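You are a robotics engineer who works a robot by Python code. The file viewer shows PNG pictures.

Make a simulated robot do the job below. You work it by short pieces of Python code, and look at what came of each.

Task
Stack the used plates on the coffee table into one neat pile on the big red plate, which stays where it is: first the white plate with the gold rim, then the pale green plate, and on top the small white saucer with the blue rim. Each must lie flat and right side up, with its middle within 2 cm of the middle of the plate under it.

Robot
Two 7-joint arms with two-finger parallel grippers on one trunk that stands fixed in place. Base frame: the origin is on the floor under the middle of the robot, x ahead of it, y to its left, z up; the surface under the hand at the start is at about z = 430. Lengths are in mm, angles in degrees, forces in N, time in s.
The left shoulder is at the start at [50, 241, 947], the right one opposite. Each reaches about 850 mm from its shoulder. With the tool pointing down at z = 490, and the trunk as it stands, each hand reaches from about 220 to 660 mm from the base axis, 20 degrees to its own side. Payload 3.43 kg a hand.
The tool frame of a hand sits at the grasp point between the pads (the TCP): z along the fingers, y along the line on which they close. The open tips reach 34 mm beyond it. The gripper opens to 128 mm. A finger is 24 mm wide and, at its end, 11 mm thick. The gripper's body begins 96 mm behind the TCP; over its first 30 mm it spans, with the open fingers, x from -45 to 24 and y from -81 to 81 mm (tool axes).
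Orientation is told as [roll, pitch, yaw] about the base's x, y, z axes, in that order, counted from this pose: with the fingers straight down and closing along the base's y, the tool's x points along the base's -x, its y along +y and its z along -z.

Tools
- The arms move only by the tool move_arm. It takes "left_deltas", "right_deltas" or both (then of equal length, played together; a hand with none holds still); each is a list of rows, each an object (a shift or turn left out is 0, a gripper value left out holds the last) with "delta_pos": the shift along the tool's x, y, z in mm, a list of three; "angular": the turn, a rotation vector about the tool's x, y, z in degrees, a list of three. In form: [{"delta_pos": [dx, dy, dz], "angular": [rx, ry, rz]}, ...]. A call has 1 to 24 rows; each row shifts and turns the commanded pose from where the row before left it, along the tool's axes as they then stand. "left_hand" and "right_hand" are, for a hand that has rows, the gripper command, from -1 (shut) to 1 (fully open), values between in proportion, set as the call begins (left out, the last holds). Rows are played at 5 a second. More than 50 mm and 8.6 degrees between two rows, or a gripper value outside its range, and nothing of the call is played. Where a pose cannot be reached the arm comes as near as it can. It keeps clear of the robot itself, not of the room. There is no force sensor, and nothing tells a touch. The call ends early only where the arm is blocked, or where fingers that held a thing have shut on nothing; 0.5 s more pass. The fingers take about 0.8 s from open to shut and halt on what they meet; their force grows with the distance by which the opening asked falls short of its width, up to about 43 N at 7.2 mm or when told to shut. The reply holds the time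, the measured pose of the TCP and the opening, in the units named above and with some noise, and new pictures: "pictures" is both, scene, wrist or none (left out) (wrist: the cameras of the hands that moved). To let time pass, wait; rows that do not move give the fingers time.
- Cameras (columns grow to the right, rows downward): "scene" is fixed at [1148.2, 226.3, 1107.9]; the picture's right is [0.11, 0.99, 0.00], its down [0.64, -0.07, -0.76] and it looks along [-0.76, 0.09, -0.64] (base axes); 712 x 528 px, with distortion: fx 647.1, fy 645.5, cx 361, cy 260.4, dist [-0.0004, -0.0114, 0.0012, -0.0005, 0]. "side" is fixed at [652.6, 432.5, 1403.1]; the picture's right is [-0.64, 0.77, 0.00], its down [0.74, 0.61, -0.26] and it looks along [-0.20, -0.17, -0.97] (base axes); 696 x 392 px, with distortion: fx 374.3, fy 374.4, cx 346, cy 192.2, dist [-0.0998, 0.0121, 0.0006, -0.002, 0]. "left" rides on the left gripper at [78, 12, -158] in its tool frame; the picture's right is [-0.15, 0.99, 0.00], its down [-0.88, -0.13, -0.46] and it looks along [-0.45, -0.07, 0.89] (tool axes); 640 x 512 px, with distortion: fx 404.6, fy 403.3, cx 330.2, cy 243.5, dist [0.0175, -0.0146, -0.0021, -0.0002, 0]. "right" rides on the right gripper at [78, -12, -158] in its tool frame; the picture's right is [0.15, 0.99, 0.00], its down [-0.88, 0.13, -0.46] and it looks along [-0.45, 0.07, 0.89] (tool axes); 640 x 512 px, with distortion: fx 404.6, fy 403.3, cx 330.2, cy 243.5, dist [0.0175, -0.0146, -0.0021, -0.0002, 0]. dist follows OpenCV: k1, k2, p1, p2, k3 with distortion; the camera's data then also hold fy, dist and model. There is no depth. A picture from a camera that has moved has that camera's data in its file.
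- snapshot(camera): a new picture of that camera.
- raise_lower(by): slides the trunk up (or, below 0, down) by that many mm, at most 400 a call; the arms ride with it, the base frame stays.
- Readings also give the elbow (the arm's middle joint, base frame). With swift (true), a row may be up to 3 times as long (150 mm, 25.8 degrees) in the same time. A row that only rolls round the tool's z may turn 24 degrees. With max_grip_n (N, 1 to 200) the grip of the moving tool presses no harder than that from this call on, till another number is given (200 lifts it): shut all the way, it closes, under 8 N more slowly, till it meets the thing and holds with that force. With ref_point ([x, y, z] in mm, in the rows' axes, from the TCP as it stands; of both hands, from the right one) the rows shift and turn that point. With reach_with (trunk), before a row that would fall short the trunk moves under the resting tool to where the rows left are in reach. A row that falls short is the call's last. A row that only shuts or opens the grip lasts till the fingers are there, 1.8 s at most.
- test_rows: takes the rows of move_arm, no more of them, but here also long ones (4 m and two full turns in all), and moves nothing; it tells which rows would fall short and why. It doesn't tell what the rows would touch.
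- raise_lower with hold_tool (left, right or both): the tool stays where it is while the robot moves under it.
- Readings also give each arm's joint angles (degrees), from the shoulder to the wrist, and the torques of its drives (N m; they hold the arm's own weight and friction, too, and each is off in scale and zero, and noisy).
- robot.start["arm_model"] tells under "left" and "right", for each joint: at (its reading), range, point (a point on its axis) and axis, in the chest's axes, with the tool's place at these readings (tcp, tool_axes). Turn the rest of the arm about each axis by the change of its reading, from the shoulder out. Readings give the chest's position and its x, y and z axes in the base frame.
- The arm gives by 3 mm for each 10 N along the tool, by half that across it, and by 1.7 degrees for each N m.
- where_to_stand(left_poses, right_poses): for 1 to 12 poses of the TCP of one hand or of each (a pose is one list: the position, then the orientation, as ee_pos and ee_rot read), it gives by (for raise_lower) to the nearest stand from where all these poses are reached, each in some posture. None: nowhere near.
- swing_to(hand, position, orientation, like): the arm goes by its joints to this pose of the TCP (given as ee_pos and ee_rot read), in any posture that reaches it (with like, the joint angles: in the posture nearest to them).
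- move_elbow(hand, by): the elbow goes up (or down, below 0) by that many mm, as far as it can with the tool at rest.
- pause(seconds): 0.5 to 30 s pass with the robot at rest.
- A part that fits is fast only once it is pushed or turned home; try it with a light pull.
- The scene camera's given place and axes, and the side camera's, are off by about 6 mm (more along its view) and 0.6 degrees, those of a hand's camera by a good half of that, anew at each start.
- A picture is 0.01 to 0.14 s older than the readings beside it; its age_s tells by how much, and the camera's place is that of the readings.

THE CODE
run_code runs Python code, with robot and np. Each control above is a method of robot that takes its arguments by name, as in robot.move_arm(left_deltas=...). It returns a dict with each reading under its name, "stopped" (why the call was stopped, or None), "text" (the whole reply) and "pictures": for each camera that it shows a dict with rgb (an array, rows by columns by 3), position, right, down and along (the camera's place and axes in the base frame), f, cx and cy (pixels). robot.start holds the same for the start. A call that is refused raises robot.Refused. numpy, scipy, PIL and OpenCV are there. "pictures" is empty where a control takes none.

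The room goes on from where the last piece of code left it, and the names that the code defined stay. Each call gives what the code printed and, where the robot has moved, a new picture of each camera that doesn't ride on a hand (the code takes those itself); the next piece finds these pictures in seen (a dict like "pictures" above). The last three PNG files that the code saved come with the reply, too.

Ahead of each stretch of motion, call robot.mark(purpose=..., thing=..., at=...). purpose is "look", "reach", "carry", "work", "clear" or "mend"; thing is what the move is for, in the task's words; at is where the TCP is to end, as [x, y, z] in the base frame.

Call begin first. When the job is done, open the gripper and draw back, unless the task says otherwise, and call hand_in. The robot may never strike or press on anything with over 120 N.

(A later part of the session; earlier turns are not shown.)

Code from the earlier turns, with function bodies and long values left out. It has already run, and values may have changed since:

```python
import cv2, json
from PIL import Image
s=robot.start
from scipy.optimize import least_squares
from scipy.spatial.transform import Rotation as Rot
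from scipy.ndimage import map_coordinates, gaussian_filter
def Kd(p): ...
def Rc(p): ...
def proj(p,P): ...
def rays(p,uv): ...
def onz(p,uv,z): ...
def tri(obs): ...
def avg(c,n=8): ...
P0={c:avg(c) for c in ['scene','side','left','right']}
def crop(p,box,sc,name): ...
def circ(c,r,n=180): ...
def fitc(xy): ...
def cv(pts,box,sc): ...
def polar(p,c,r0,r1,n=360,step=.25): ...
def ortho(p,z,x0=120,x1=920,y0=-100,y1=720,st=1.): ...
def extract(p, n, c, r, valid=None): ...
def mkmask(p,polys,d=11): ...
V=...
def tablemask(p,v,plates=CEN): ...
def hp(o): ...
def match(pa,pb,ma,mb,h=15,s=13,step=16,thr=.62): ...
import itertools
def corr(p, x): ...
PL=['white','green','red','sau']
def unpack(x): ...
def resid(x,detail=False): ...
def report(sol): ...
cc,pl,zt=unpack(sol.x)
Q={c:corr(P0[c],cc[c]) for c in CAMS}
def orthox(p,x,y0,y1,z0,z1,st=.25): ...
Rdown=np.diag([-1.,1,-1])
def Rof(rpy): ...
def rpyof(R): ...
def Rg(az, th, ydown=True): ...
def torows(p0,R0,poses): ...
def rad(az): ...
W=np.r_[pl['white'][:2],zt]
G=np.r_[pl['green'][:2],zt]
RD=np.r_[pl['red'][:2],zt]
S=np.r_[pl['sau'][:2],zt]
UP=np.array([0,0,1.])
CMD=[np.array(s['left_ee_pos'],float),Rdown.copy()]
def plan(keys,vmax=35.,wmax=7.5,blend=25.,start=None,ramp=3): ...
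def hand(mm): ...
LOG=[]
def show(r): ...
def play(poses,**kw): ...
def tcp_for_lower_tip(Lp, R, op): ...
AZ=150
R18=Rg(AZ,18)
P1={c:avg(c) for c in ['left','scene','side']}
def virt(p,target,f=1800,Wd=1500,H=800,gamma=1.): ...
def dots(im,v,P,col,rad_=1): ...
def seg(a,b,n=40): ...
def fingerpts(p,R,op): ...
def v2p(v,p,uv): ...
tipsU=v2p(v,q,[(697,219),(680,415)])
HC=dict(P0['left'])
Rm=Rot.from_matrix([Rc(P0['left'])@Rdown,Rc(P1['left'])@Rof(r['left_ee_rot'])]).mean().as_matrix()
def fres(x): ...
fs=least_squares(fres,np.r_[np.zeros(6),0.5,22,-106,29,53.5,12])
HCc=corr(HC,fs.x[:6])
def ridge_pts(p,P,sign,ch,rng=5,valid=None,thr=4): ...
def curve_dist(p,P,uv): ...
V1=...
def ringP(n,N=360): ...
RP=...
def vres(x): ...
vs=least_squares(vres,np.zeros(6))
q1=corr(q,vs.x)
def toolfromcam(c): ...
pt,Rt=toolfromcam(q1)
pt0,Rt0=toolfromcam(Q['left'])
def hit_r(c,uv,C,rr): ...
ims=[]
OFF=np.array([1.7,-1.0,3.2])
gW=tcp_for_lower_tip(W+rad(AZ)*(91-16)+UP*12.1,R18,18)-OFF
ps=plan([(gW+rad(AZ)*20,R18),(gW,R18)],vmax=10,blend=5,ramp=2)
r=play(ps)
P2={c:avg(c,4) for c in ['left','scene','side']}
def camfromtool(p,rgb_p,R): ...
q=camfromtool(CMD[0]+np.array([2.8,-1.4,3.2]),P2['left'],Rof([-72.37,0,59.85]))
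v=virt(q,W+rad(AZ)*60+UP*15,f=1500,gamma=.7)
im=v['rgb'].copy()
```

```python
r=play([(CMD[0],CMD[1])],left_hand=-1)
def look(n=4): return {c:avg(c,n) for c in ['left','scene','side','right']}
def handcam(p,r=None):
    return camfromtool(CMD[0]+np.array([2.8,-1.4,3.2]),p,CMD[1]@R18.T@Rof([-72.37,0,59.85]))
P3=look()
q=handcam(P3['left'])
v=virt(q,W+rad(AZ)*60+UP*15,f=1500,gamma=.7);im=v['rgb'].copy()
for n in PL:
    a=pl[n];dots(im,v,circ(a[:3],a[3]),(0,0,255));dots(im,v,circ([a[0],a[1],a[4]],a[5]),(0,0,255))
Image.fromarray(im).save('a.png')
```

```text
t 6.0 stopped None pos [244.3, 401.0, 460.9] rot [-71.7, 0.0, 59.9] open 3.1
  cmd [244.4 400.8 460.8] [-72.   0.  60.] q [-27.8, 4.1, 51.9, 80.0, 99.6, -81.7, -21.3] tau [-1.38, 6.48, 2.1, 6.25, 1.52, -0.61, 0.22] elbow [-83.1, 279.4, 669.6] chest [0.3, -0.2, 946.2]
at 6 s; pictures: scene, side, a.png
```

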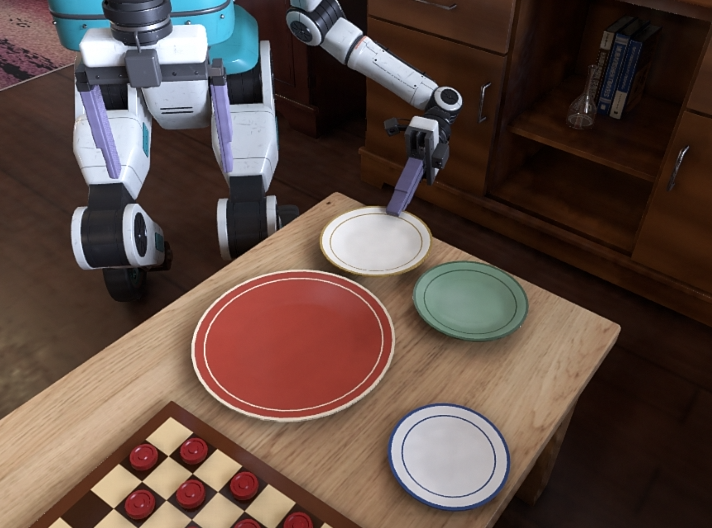

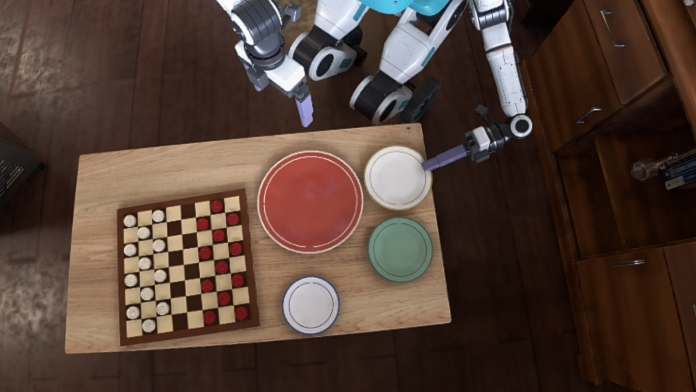

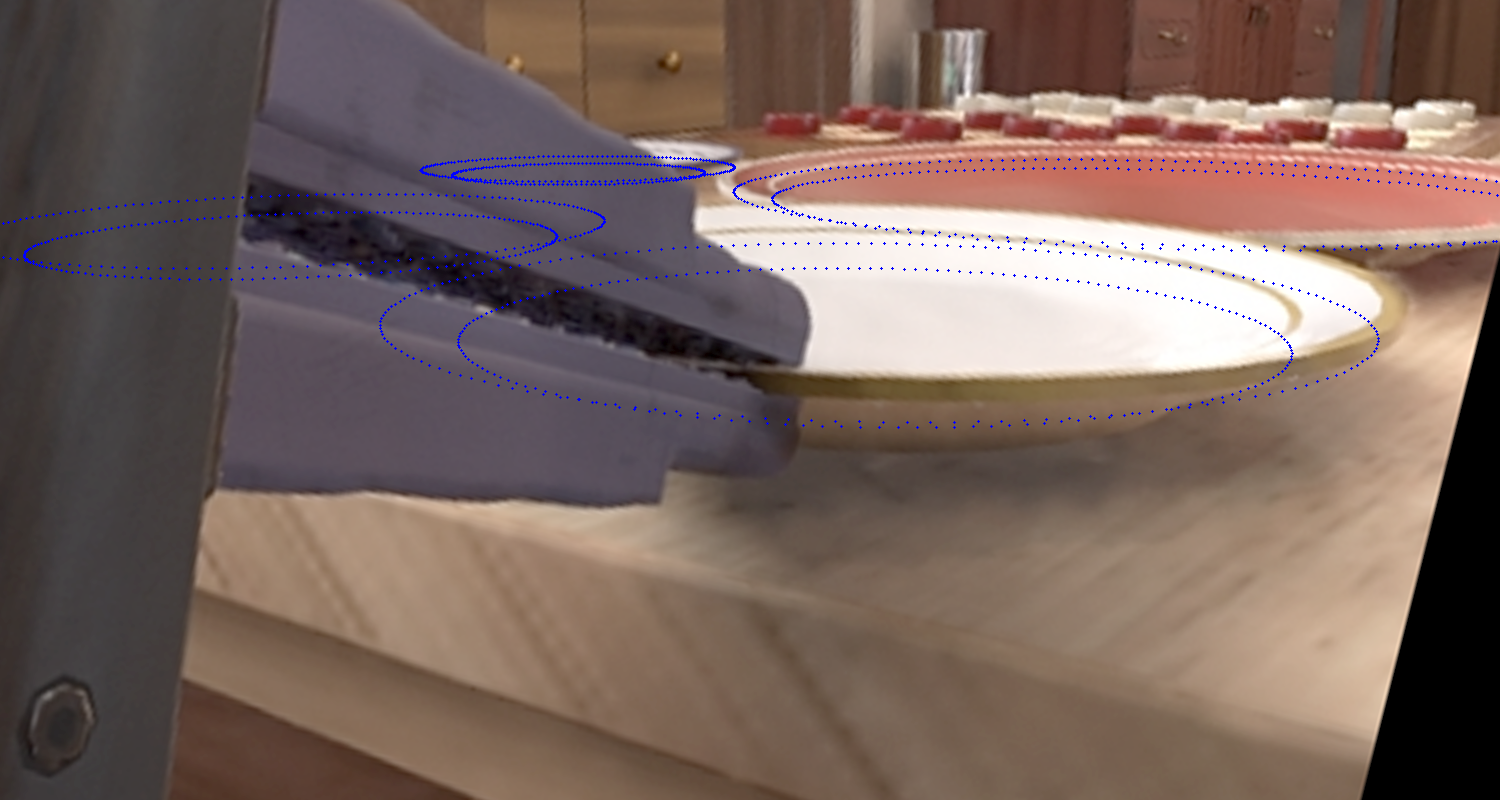

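```python
from scipy.ndimage import spline_filter
CH=dict(white=(2,1),green=(1,1),red=(1,-1),sau=(0,1));RO=dict(white=91.2,green=84.2,red=138.3,sau=71.5)
def pR(x): return Rot.from_rotvec(np.radians([x[3],x[4],0])).as_matrix()
def pcirc(n,x,k,N=120):
    a=pl[n];z,rr=(a[2]-zt,a[3]) if k=='band' else (a[4]-zt,a[5])
    return x[:3]+circ([0,0,z],rr,N)@pR(x).T
def feat(p,n,x,k,rng,valid=None):
    uv=proj(p,pcirc(n,x,k));t=np.roll(uv,-1,0)-np.roll(uv,1,0);nn=np.c_[t[:,1],-t[:,0]];nn/=np.linalg.norm(nn,axis=1,keepdims=True)
    if ((uv-uv.mean(0))*nn).sum()<0: nn=-nn
    ch,sg=CH[n];ss=np.arange(-rng-3,rng+3,.1);H,Wd=p['rgb'].shape[:2]
    L=uv[:,None]+ss[None,:,None]*nn[:,None];g=sg*map_coordinates(p['rgb'][...,ch].astype(float),[L[...,1],L[...,0]],order=3)
    g=gaussian_filter(g,(0,3));m=np.where(abs(ss)<rng)[0];out=[]
    for j,u in enumerate(uv):
        if not(6<u[0]<Wd-6 and 6<u[1]<H-6) or (valid is not None and not valid[int(u[1]),int(u[0])]):continue
        if k=='ring':
            rd=np.minimum(np.roll(g[j],16),np.roll(g[j],-16))-g[j];i=m[rd[m].argmax()]
            if rd[i]>4: out.append(L[j,i-6+np.argmin(g[j,i-6:i+7])])
        else:
            d=np.gradient(g[j]);i=m[d[m].argmin()]
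            if d[i]<-1 and m[0]<i<m[-1]: out.append(L[j,i])
    return np.array(out).reshape(-1,2)
def gripmask(p,op=20):
    polys=[]
    for lo,hi in(((-13,-op/2-17,-96),(13,op/2+17,35)),((-45,-66,-240),(30,66,-96))):
        B=np.array(list(itertools.product(*zip(lo,hi))),float)@CMD[1].T+CMD[0]+OFF
        Xc=(B-p['position'])@Rc(p).T
        if (np.hypot(Xc[:,0],Xc[:,1])<1.7*Xc[:,2]).all(): polys.append(cv2.convexHull(proj(p,B).astype(np.float32))[:,0])
    return mkmask(p,polys,3)
def fitplate(PP,n,x0,cams=('scene','side','right'),rngs=(3,2,1.5,1.2),extra=None,search=0):
    x=np.array(x0,float);cs={c:corr(dict(P0[c],rgb=PP[c]['rgb']),cc[c]) for c in cams}
    if 'right' in cs: cs['right']['position']=cs['right']['position']+UP*(LOG[-1]['chest position'][2]-946.2)
    val={c:gripmask(cs[c])&(V['right'] if c=='right' else True) for c in cams}
    if search:
        ch,sg=CH[n];RI={}
        for c in cams:
            g=sg*cs[c]['rgb'][...,ch].astype(np.float32);RI[c]=gaussian_filter(np.minimum(cv2.morphologyEx(g,cv2.MORPH_BLACKHAT,np.ones((5,5))),25),.7)
        best=[]
        for dx in np.arange(-search,search+.1,1.5):
            for dy in np.arange(-search,search+.1,1.5):
                P=pcirc(n,x+[dx,dy,0,0,0],'ring',60);best.append((sum(map_coordinates(RI[c],proj(cs[c],P).T[::-1],order=1).mean() for c in cams),dx,dy))
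        _,dx,dy=max(best);x[:2]+=[dx,dy]
    for rng in rngs:
        F=[(c,k,feat(cs[c],n,x,k,rng*(.7 if c=='side' else 1),val[c])) for c in cams for k in('ring','band')]
        F=[f for f in F if len(f[2])>10]
        def res(x):
            e=[]
            for c,k,uv in F:
                d=curve_dist(cs[c],pcirc(n,x,k,360),uv)
                if k=='band' and len(uv)>80: d=d-np.median(d)
                e.append(d)
            return np.concatenate(e)
        so=least_squares(res,x,loss='cauchy',f_scale=.25,diff_step=None);x=so.x
    print(n,'centre',x[:2].round(1),'foot above table',(x[2]-zt).round(1),'tilt',x[3:].round(2),'n',len(so.fun),'med',np.median(abs(so.fun)).round(2))
    return x,cs
def overlay(cs,fits,name,tgt,wd=330):
    ims=[]
    for c,p in cs.items():
        vv=virt(p,tgt,f=520/wd*np.linalg.norm(tgt-p['position']),Wd=520,H=520);im=vv['rgb'].copy();raw=im.copy()
        for n,x in fits.items():
            for k in('ring','band'): dots(im,vv,pcirc(n,x,k,60),(255,0,255))
        ims.append(np.vstack([raw,im]))
    Image.fromarray(np.hstack(ims)).save(name)
xw,cs=fitplate(P2,'white',np.r_[W,0,0])
xw,cs=fitplate(P3,'white',np.r_[W+[0,-1,5],0,0])
overlay(cs,{'white':xw},'a.png',W)
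def inhand(x): return CMD[1].T@(x[:3]-OFF-CMD[0]),CMD[1].T@pR(x)
hw=inhand(xw);print(hw[0],hw[1][:,2],'level at th',np.degrees(np.arcsin(-hw[1][2,2])))
print('tip r',np.linalg.norm((CMD[0]+OFF+CMD[1]@[0,2,34]-xw[:3])[:2]))
```

```text
Traceback (most recent call last):
  File "code13", line 64, in <module>
    xw,cs=fitplate(P2,'white',np.r_[W,0,0])
          ~~~~~~~~^^^^^^^^^^^^^^^^^^^^^^^^^
  File "code13", line 31, in fitplate
    x=np.array(x0,float);cs={c:corr(dict(P0[c],rgb=PP[c]['rgb']),cc[c]) for c in cams}
                                                   ~~^^^
KeyError: 'right'
at 6 s; pictures: none, as the robot has not moved
```

```python
xw,cs=fitplate(P2,'white',np.r_[W,0,0],cams=('scene','side'))
xw,cs=fitplate(P3,'white',np.r_[W+[0,-1,5],0,0])
overlay(cs,{'white':xw},'a.png',W)
def inhand(x): return CMD[1].T@(x[:3]-OFF-CMD[0]),CMD[1].T@pR(x)
hw=inhand(xw);print(hw[0],hw[1][:,2],'level at th',np.degrees(np.arcsin(-hw[1][2,2])))
print('tip r',np.linalg.norm((CMD[0]+OFF+CMD[1]@[0,2,34]-xw[:3])[:2]))
```

```text
white centre [336.6 347.5] foot above table -0.1 tilt [-0.05  0.04] n 418 med 0.1
white centre [338.1 346.1] foot above table 5.4 tilt [ 1.07 -0.45] n 514 med 0.1
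[  0.52628665  -8.41614621 109.22133051] [ 0.02011164 -0.9516399  -0.30655673] level at th 17.85184479239023
tip r 74.76035519680518
at 6 s; pictures: a.png
```

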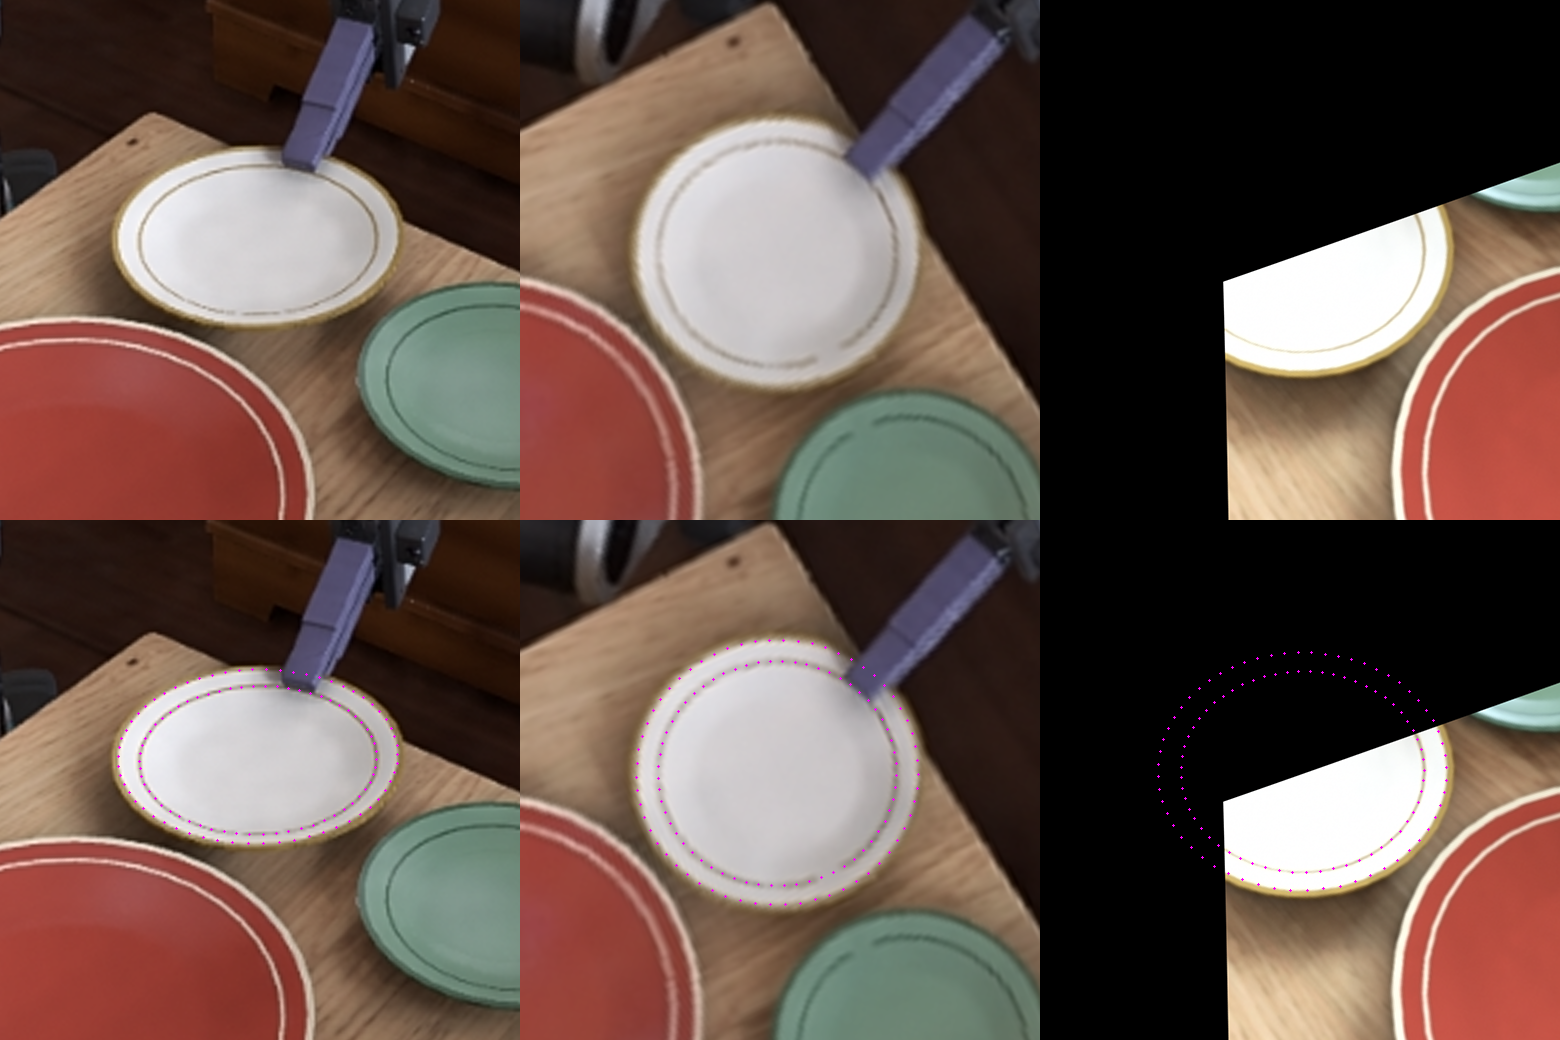

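```python
def tcp_for_plate(c,R,h): return c-OFF-R@h[0]
def lowest(p,R): return (p+OFF+R@[0,66,-96])[2]-zt
Rp=Rg(AZ,21.3)
pW=tcp_for_plate(RD+UP*(9+3.4),Rp,hw)
print(pW,'body clearance',lowest(pW,Rp))
p0=CMD[0].copy()
ps=plan([(p0+UP*48-rad(AZ)*10,R18),(pW+UP*36+rad(AZ)*25,Rg(AZ,20)),(pW+UP*10,Rp)],vmax=22,blend=20)
print(len(ps),[round(lowest(*k)) for k in ps],robot.test_rows(left_deltas=torows(*CMD,ps))['text'])
robot.mark(purpose='carry',thing='white plate with the gold rim',at=pW.round(0).tolist())
r=play(ps)
P4=look()
def predict(h):
    nrm=CMD[1]@h[1][:,2];ax=np.cross(UP,nrm);return np.r_[CMD[0]+OFF+CMD[1]@h[0],np.degrees(np.arcsin(ax[:2]))]
print(predict(hw).round(1))
xw,cs=fitplate(P4,'white',predict(hw))
overlay(cs,{'white':xw},'a.png',RD)
v=virt(handcam(P4['left']),RD+rad(AZ)*60+UP*25,f=1300,gamma=.7);Image.fromarray(v['rgb']).save('b.png')
```

```text
[440.87060496 261.51666603 473.90399059] body clearance 17.61403021155337
16 [5, 18, 37, 46, 47, 47, 48, 48, 49, 49, 50, 50, 49, 41, 32, 28] every row is in reach
t 9.6 stopped None pos [441.1, 261.6, 484.5] rot [-68.7, 0.1, 59.9] open 3.1
  cmd [440.9 261.5 483.9] [-68.7  -0.   60. ] q [-15.1, -0.7, 24.9, 93.9, 76.8, -54.1, 2.9] tau [5.06, 3.46, 0.04, 7.45, 1.44, 0.17, 0.14] elbow [-12.6, 246.0, 643.4] chest [0.3, -0.3, 946.4]
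[533.1 207.7 455.3   2.7   2.4]
white centre [531.1 210.2] foot above table 24.1 tilt [2.59 2.13] n 583 med 0.1
at 10 s; pictures: scene, side, a.png, b.png
```

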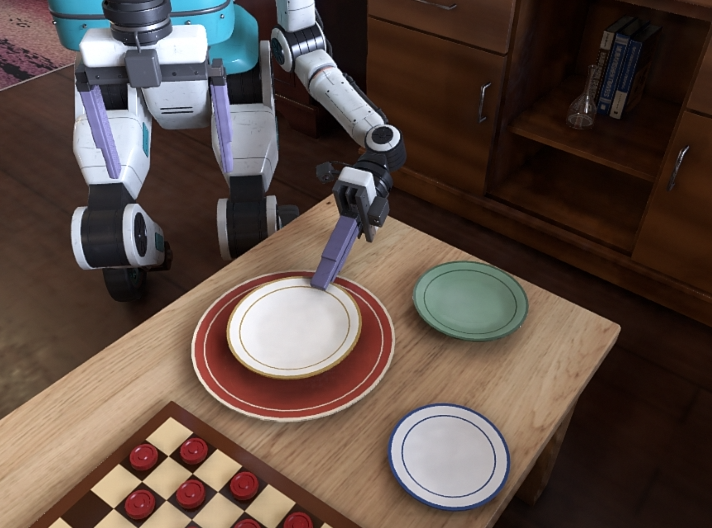

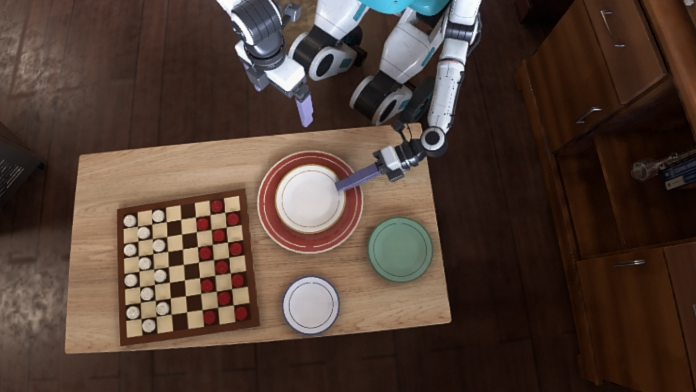

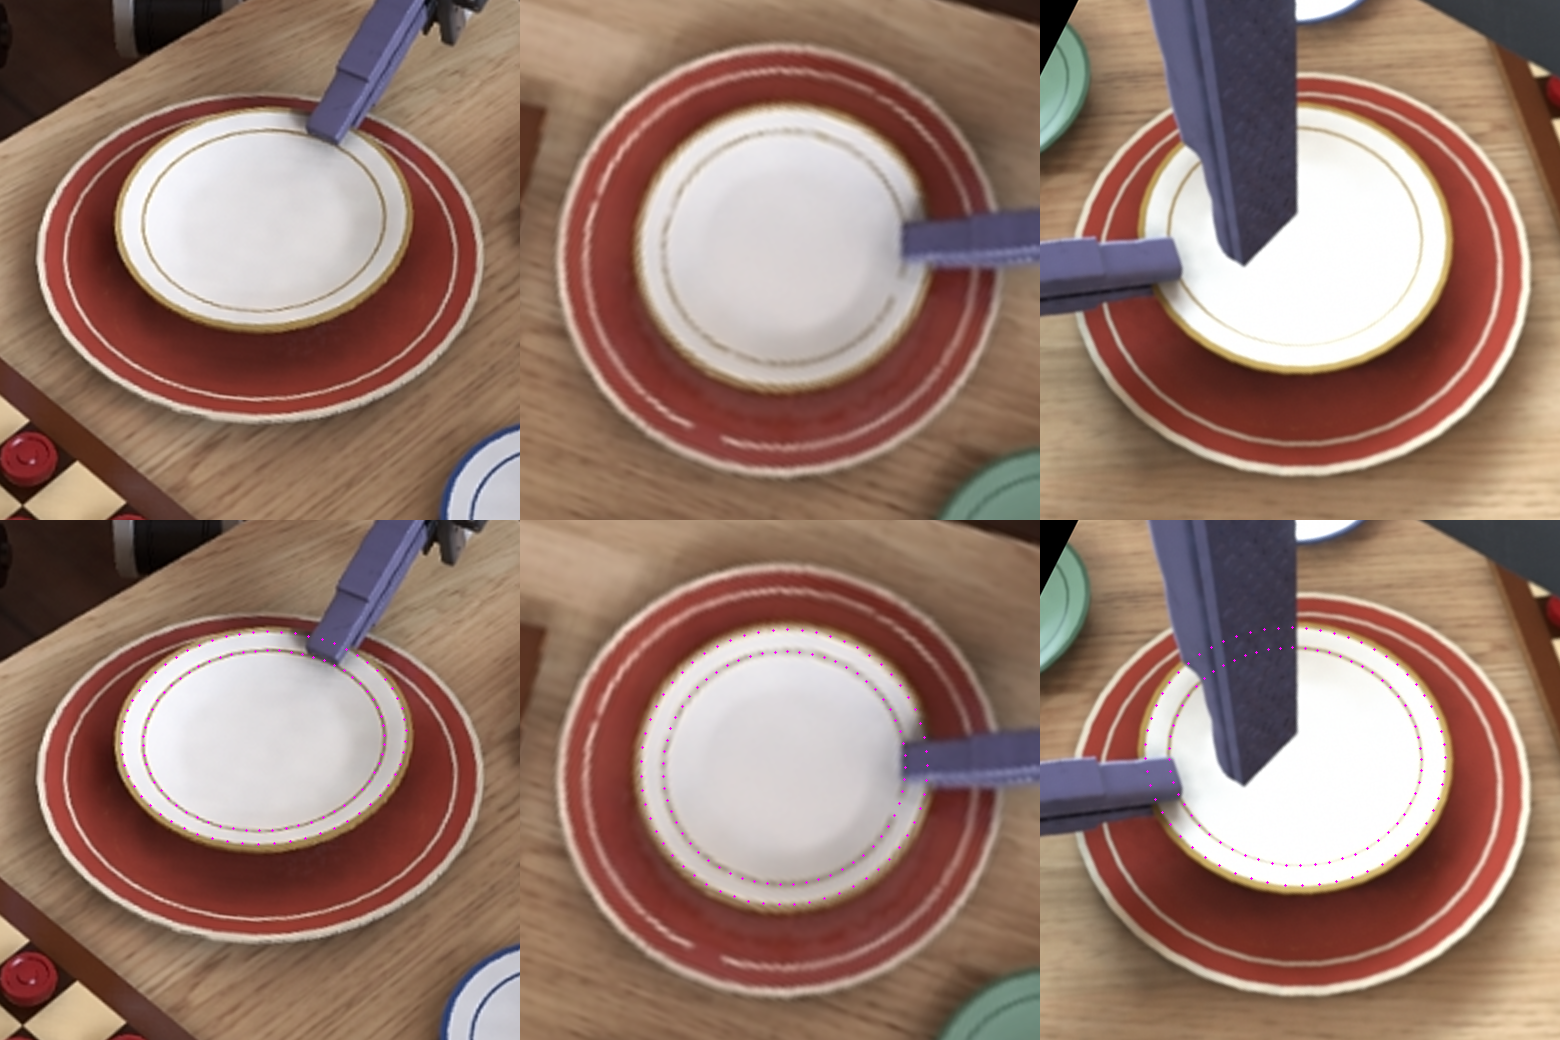

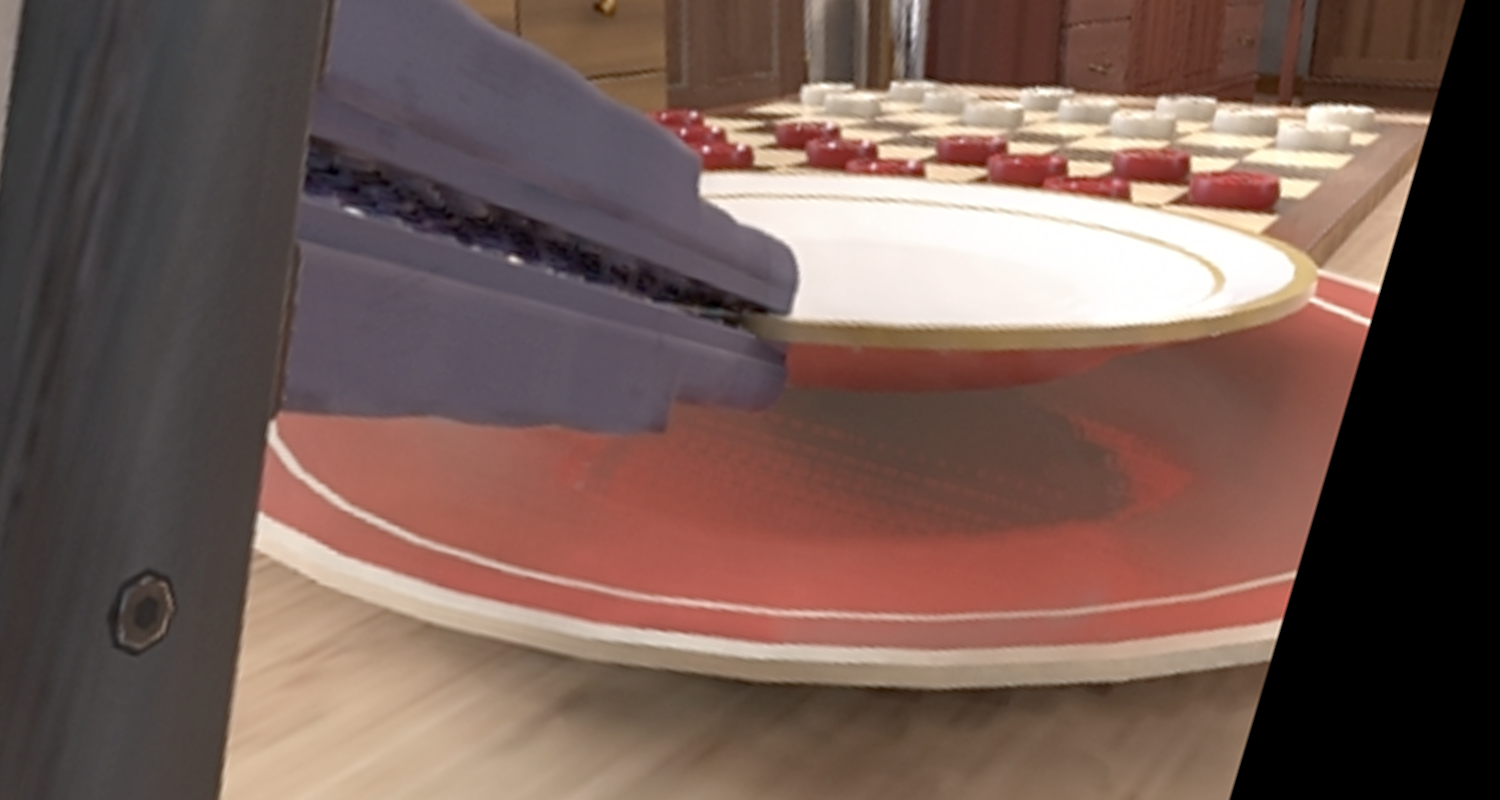

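```python
OFFR=OFF+(xw[:3]-predict(hw)[:3]);print(OFFR)
tg=CMD[0]+(RD+UP*11.8-rad(AZ)*1.0-xw[:3])
r=play(plan([(tg,Rp)],vmax=6,ramp=2))
robot.mark(purpose='clear',thing='white plate with the gold rim',at=(tg+rad(AZ)*35+UP*8).round(0).tolist())
r=play([(CMD[0],CMD[1])],left_hand=hand(18.5))
P5=look()
xw,cs=fitplate(P5,'white',np.r_[RD+UP*9,0,0])
xr,cs=fitplate(P5,'red',np.r_[RD,0,0])
overlay(cs,{'white':xw,'red':xr},'a.png',RD)
v=virt(handcam(P5['left']),RD+rad(AZ)*60+UP*25,f=1300,gamma=.7);Image.fromarray(v['rgb']).save('b.png')
```

```text
[-0.23619614  1.56310492  4.86042424]
t 10.9 stopped None pos [442.7, 259.3, 472.7] rot [-68.7, 0.1, 60.1] open 3.1
  cmd [443.7 258.5 471.6] [-68.7   0.   60. ] q [-14.0, -0.9, 24.7, 90.8, 77.6, -53.4, 0.3] tau [5.15, 3.21, -0.33, 8.72, 1.31, -0.04, 0.16] elbow [-7.8, 245.3, 643.9] chest [0.3, -0.2, 946.4]
t 11.6 stopped None pos [442.8, 259.6, 473.5] rot [-68.7, 0.1, 60.1] open 18.3
  cmd [443.7 258.5 471.6] [-68.7   0.   60. ] q [-13.9, -0.9, 24.6, 90.9, 77.4, -53.4, 0.6] tau [4.3, 3.44, -0.12, 6.94, 1.04, -0.04, 0.14] elbow [-7.8, 245.3, 643.9] chest [0.3, -0.3, 946.4]
white centre [535.4 207.2] foot above table 8.7 tilt [0.38 0.66] n 583 med 0.09
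red centre [533.2 207.7] foot above table 0.1 tilt [ 0.05 -0.01] n 633 med 0.1
at 12 s; pictures: scene, side, a.png, b.png
```

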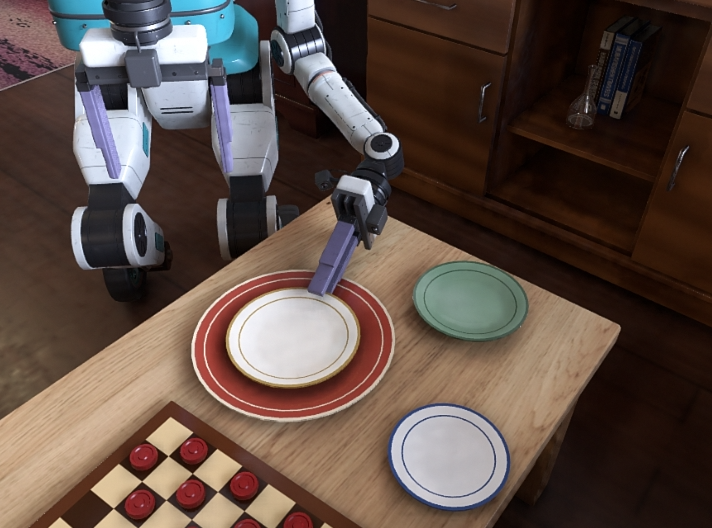

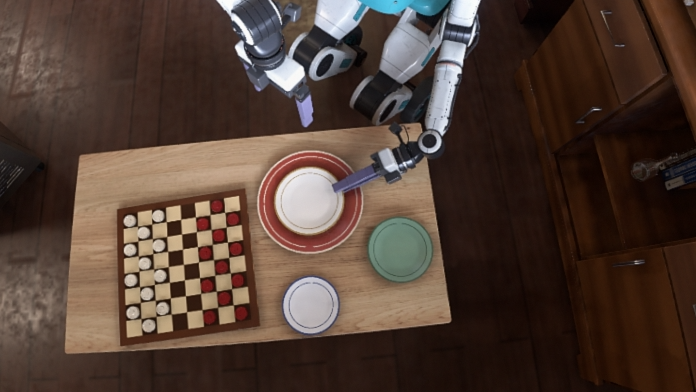

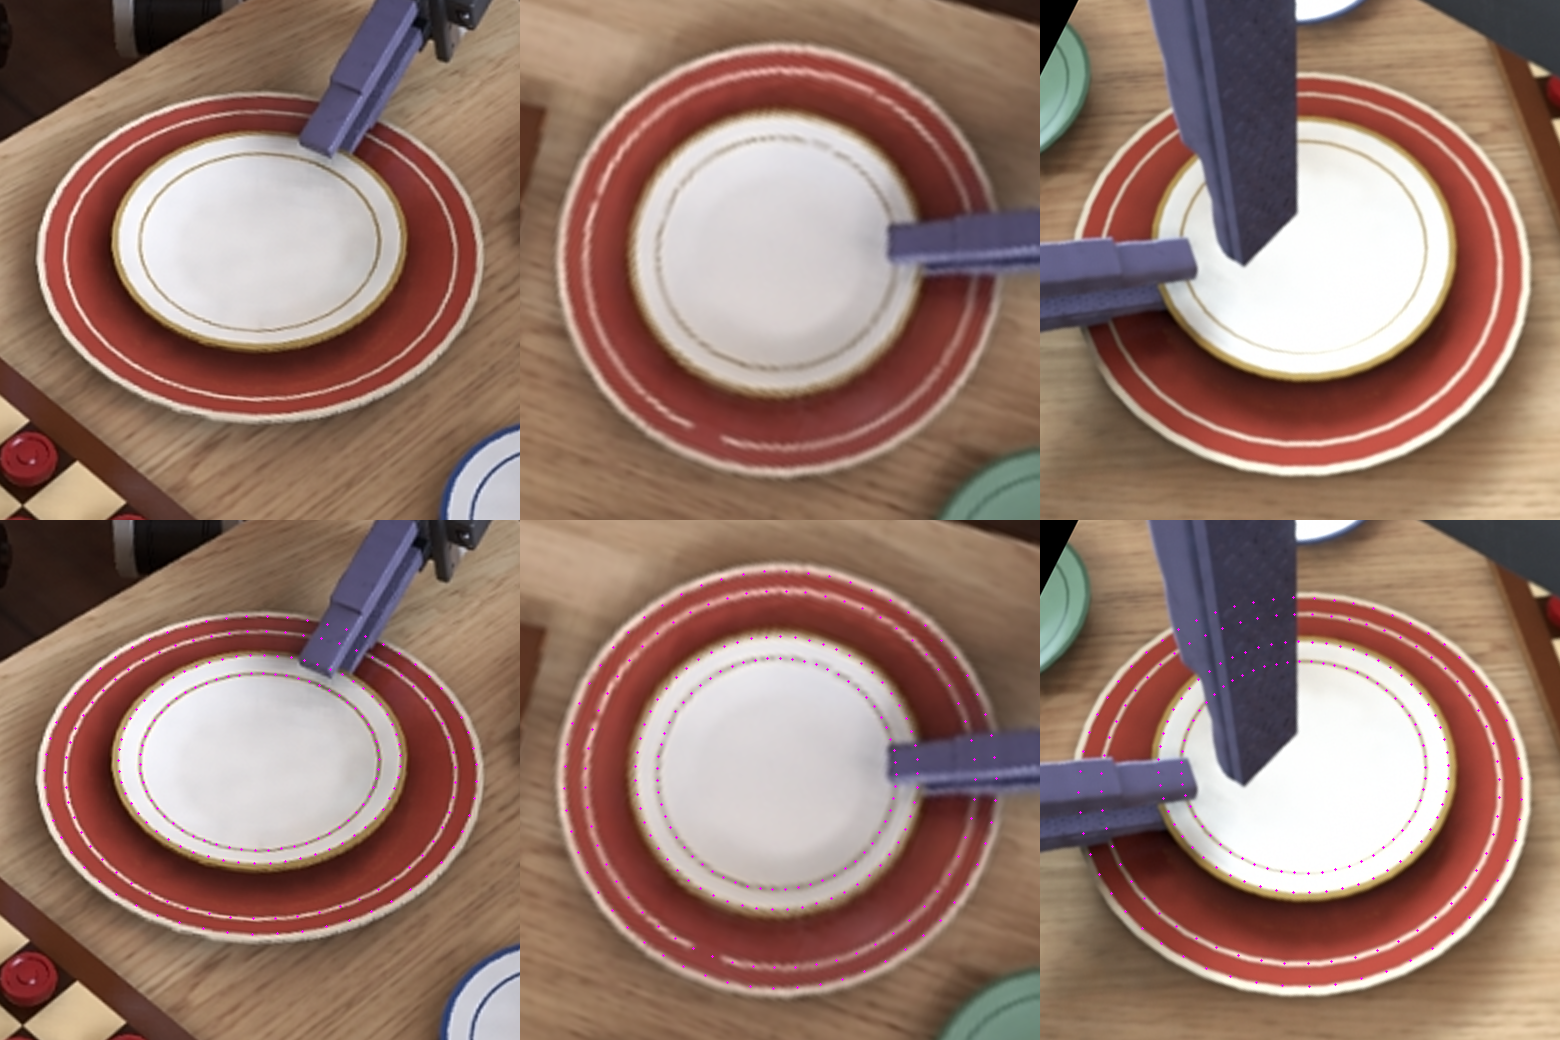

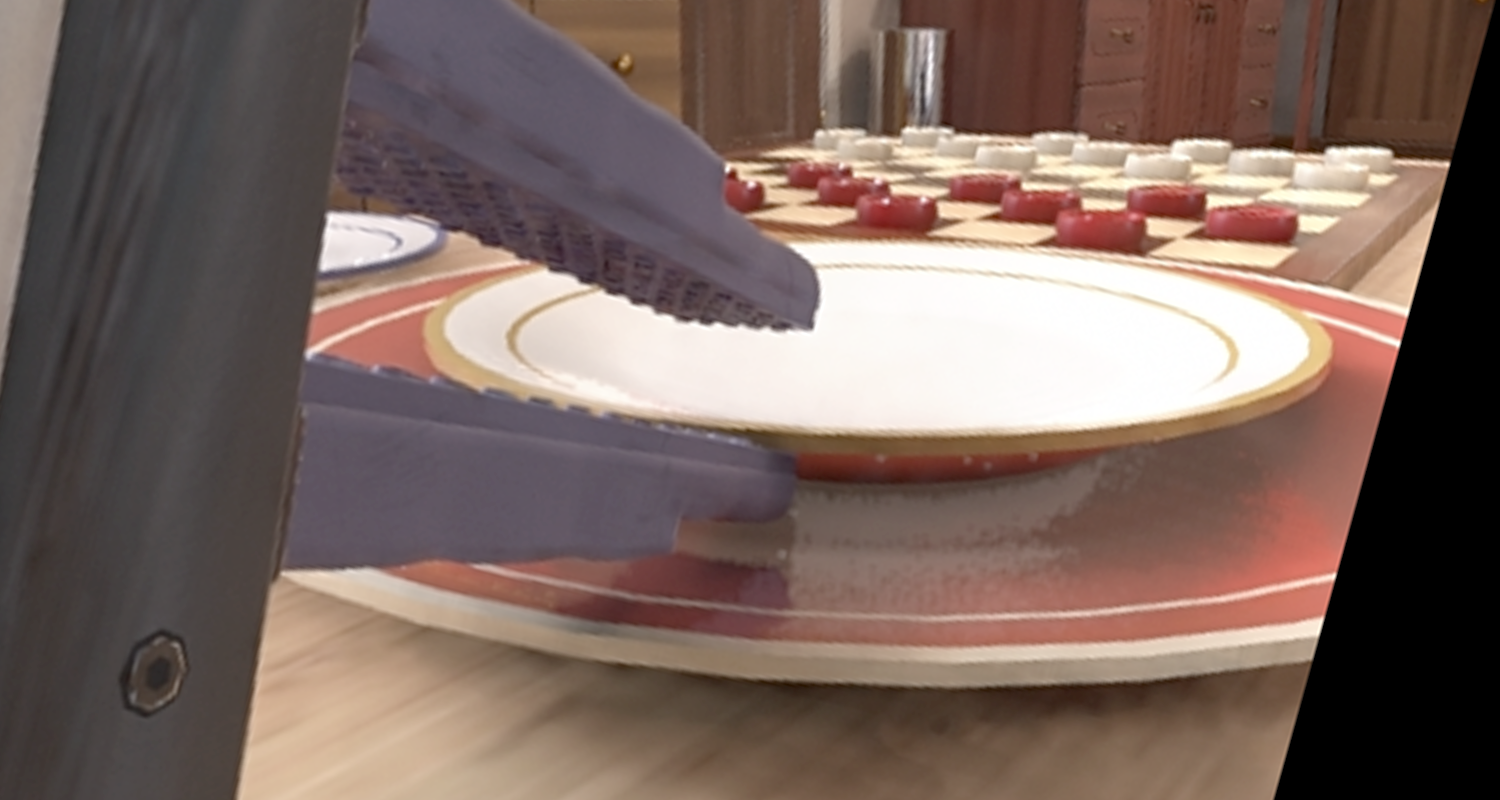

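```python
p0=CMD[0].copy()
ps=[(p0+rad(AZ)*6-UP*0.3,Rp),(p0+rad(AZ)*18+UP*2,Rp),(p0+rad(AZ)*35+UP*8,Rp)]
r=play(ps)
gG=tcp_for_lower_tip(G+rad(AZ)*(84-16)+UP*12.1,R18,18)-OFF
pre=gG+rad(AZ)*36+UP*10
ps=plan([(CMD[0]+rad(AZ)*18+UP*24+[0,15,0],Rp),(pre+UP*30+[0,-25,0],R18),(pre,R18)],vmax=34,blend=22)
print(len(ps),[round(lowest(*k)) for k in ps],robot.test_rows(left_deltas=torows(*CMD,ps))['text'])
print([(round(np.linalg.norm((p+R@[0,21,34]-G)[:2])),round((p+OFF+R@[0,21,34])[2]-zt)) for p,R in ps])
robot.mark(purpose='reach',thing='pale green plate',at=gG.round(0).tolist())
r=play(ps)
P6=look(8)
xw,cs=fitplate(P6,'white',np.r_[RD+UP*8,0,0],search=12)
xr,cs=fitplate(P6,'red',np.r_[RD,0,0])
q=handcam(P6['left'])
v=virt(q,G+rad(AZ)*60+UP*15,f=1800,gamma=.7);im=v['rgb'].copy()
Image.fromarray(im).save('b.png')
FITS={'white':xw,'red':xr,'green':np.r_[G,0,0],'sau':np.r_[S,0,0]}
for n,x in FITS.items():
    for k in('ring','band'):dots(im,v,pcirc(n,x,k),(0,0,255))
dots(im,v,seg([158,297,zt],[543,681,zt],150),(0,255,0))
Image.fromarray(im).save('a.png')
```

```text
t 12.6 stopped None pos [413.6, 277.9, 480.6] rot [-68.7, 0.1, 60.1] open 18.0
  cmd [413.4 276.  479.6] [-68.7   0.   60. ] q [-18.8, -0.1, 27.2, 94.9, 80.7, -55.8, 0.0] tau [3.58, 4.7, 0.09, 6.85, 0.97, -0.09, 0.14] elbow [-33.1, 250.3, 648.9] chest [0.3, -0.3, 946.4]
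11 [30, 42, 46, 45, 43, 42, 41, 39, 31, 16, 8] every row is in reach
[(203, 25), (192, 37), (167, 42), (142, 42), (119, 41), (101, 41), (91, 41), (92, 41), (100, 33), (106, 19), (110, 11)]
t 15.3 stopped None pos [369.8, 535.3, 472.0] rot [-72.0, 0.1, 60.3] open 18.0
  cmd [366.4 534.7 470.8] [-72.   0.  60.] q [-3.9, 31.7, 42.9, 41.7, 102.4, -81.7, -24.0] tau [3.18, 12.93, 1.43, 6.41, 0.85, -0.38, 0.19] elbow [45.6, 417.1, 691.4] chest [0.2, -0.3, 946.4]
white centre [534.  207.6] foot above table 7.9 tilt [-0.01  0.03] n 662 med 0.09
red centre [533.1 207.7] foot above table -0.0 tilt [0.03 0.01] n 685 med 0.1
at 15 s; pictures: scene, side, b.png, a.png
```

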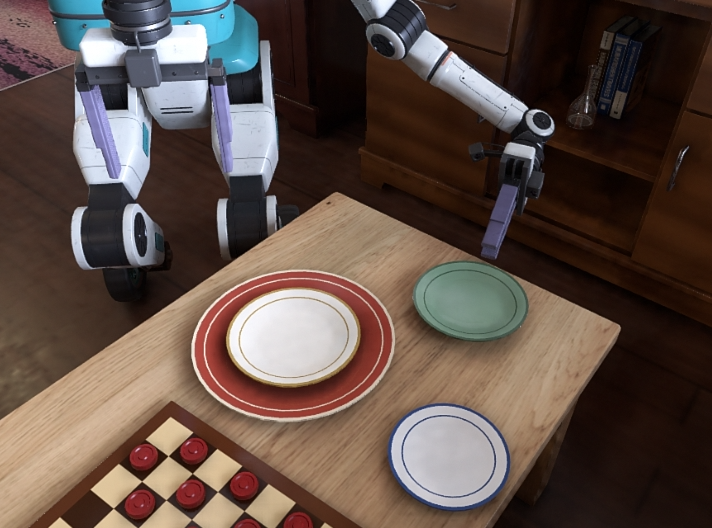

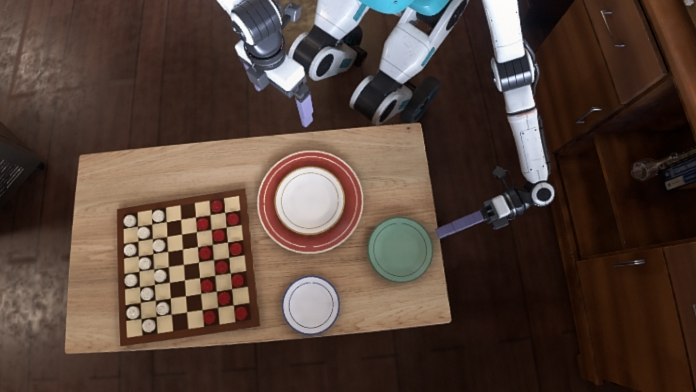

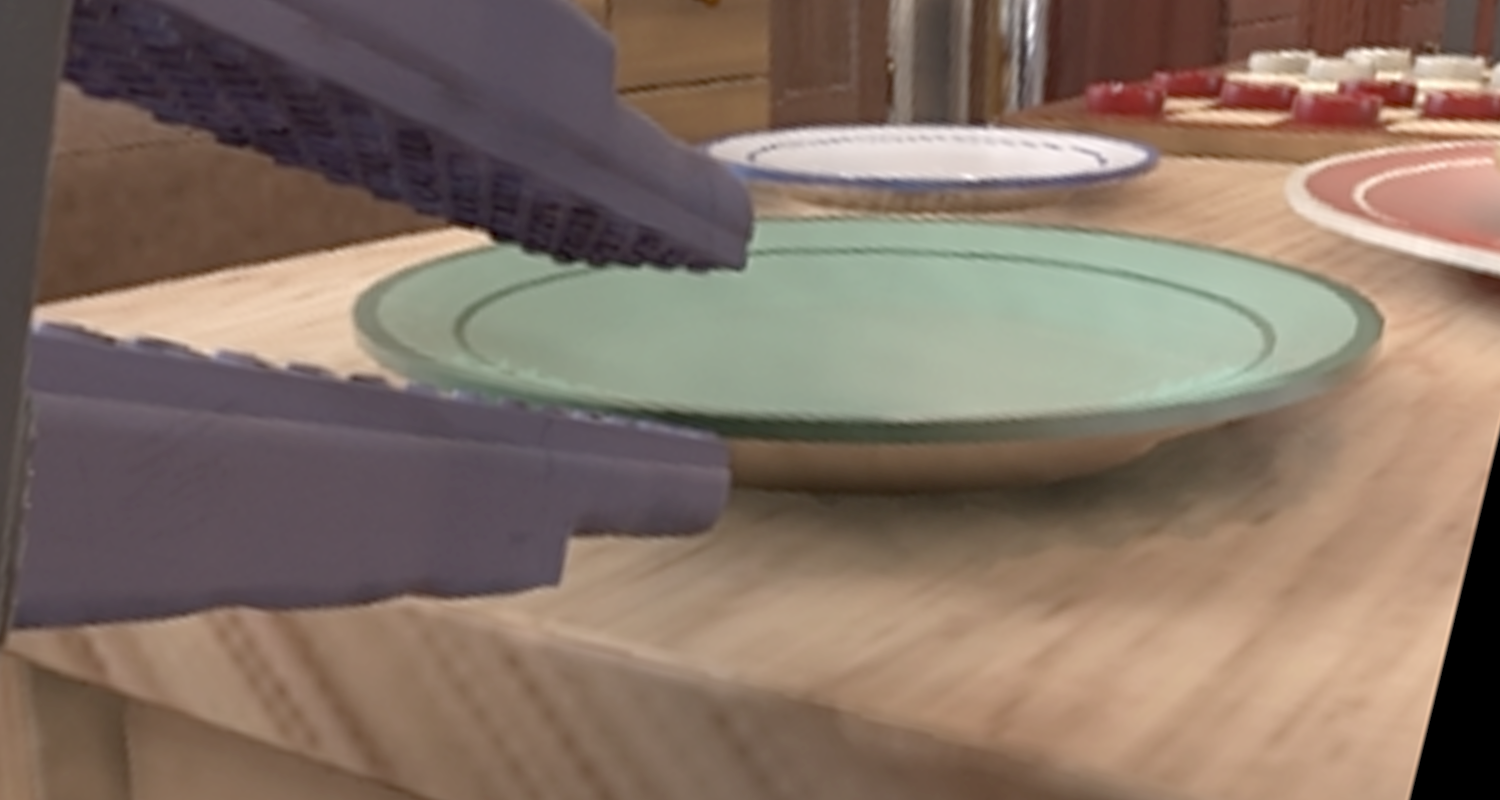

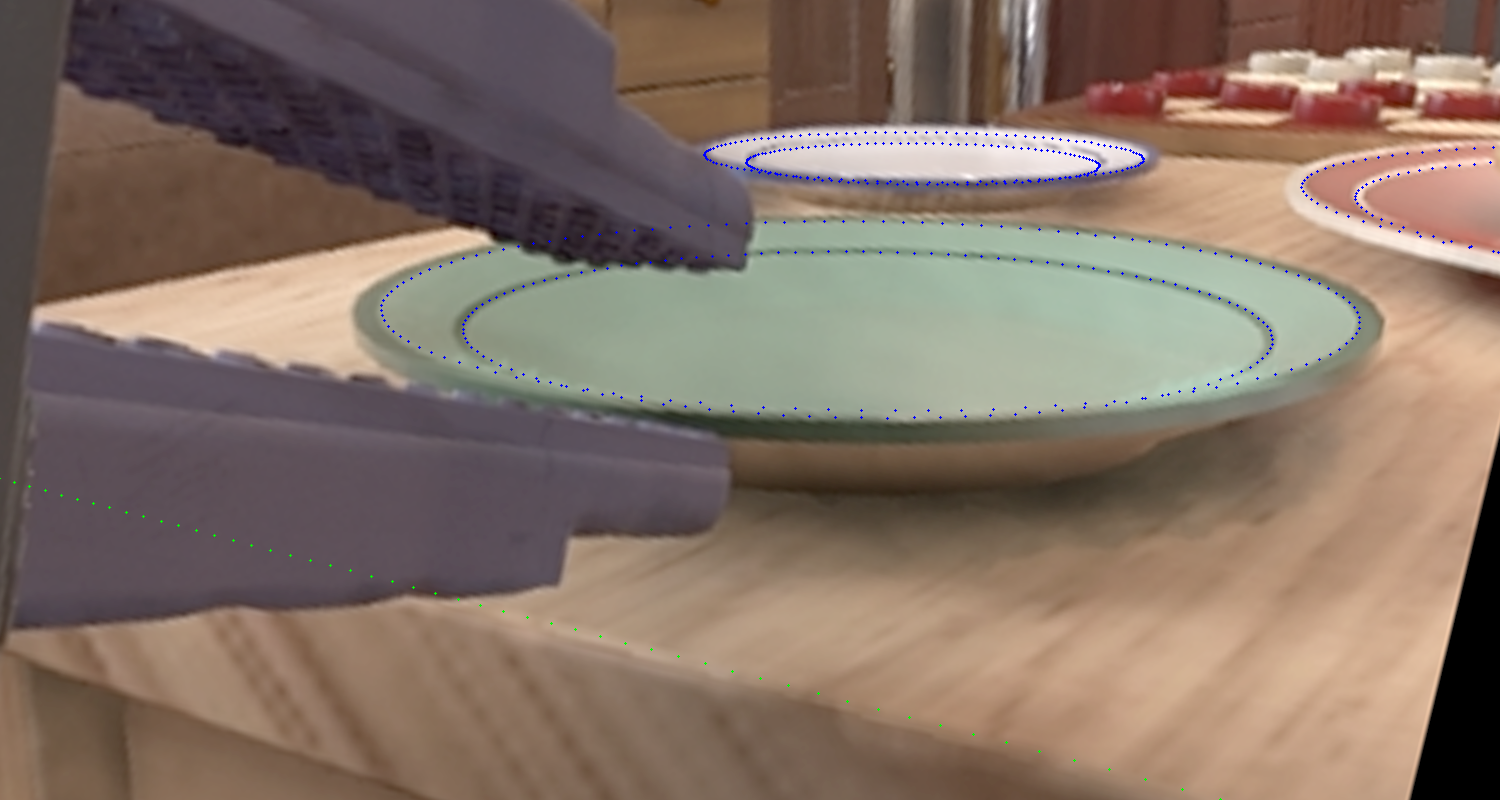

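```python
def localize(q,fits,valid,sig=[3,3,3,.3,.3,.3]):
    x=np.zeros(6)
    for rng in(2.5,1.5,1.2):
        c=corr(q,x);F=[]
        for n,xp in fits.items():
            P=pcirc(n,xp,'ring');Xc=(P-c['position'])@Rc(c).T
            if not (np.hypot(Xc[:,0],Xc[:,1])<1.7*Xc[:,2]).all():continue
            uv=feat(c,n,xp,'ring',rng,valid)
            if len(uv)<5:continue
            Pw=onz(c,uv,P[:,2].mean());d=(xp[:3]-c['position'])[:2];d/=np.linalg.norm(d)
            uv=uv[(Pw-xp[:3])[:,:2]@d>-25]
            if len(uv)>5:F.append((n,uv))
        def res(x):
            c=corr(q,x);e=np.concatenate([curve_dist(c,pcirc(n,fits[n],'ring',720),uv) for n,uv in F])/.4
            return np.r_[np.sign(e)*np.sqrt(np.log1p(e**2)),x/sig]
        so=least_squares(res,x);x=so.x
    c=corr(q,x);pt,Rt=toolfromcam(c)
    print([(n,len(u)) for n,u in F],'tool-cmd',(pt-CMD[0]).round(1),rpyof(Rt).round(2),'med',np.median(abs(so.fun)).round(2));return c,pt-CMD[0]
q6,o=localize(q,FITS,V1)
print('saucer band low',hit_r(q6,v2p(v,q,[(925,192)]),S,71.5),'top',hit_r(q6,v2p(v,q,[(925,179)]),S,71))
print('saucer foot r',np.linalg.norm((onz(q6,v2p(v,q,[(925,210),(1060,201),(800,200)]),zt)-S)[:,:2],axis=1))
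print('green band low',hit_r(q6,v2p(v,q,[(870,441)]),G,84))
OFFG=o-np.array([1.1,-.4,0])
assert np.linalg.norm(OFFG-OFF)<3.5
gG=tcp_for_lower_tip(G+rad(AZ)*(84-15)+UP*12.1,R18,18)-OFFG
r=play(plan([(gG+rad(AZ)*20,R18),(gG,R18)],vmax=10,blend=5,ramp=2))
p=avg('left',3);v=virt(handcam(p),G+rad(AZ)*60+UP*15,f=1500,gamma=.7);Image.fromarray(v['rgb']).save('a.png')
```

```text
[('red', 15), ('green', 58), ('sau', 58)] tool-cmd [ 3.5 -2.6  3.9] [-72.07   0.15  60.11] med 0.25
saucer band low 10.270812872313172 top 13.745592859564297
saucer foot r [35.71976216 43.45457386 41.69614893]
green band low 17.357845981236743
t 16.6 stopped None pos [396.7, 518.4, 462.3] rot [-71.8, 0.2, 60.2] open 18.0
  cmd [396.  518.4 460.1] [-72.   0.  60.] q [0.3, 30.3, 40.4, 39.8, 100.4, -78.9, -24.6] tau [4.21, 12.32, 1.81, 5.49, 0.82, -0.37, 0.17] elbow [66.5, 408.2, 685.4] chest [0.2, -0.3, 946.4]
at 17 s; pictures: scene, side, a.png
```

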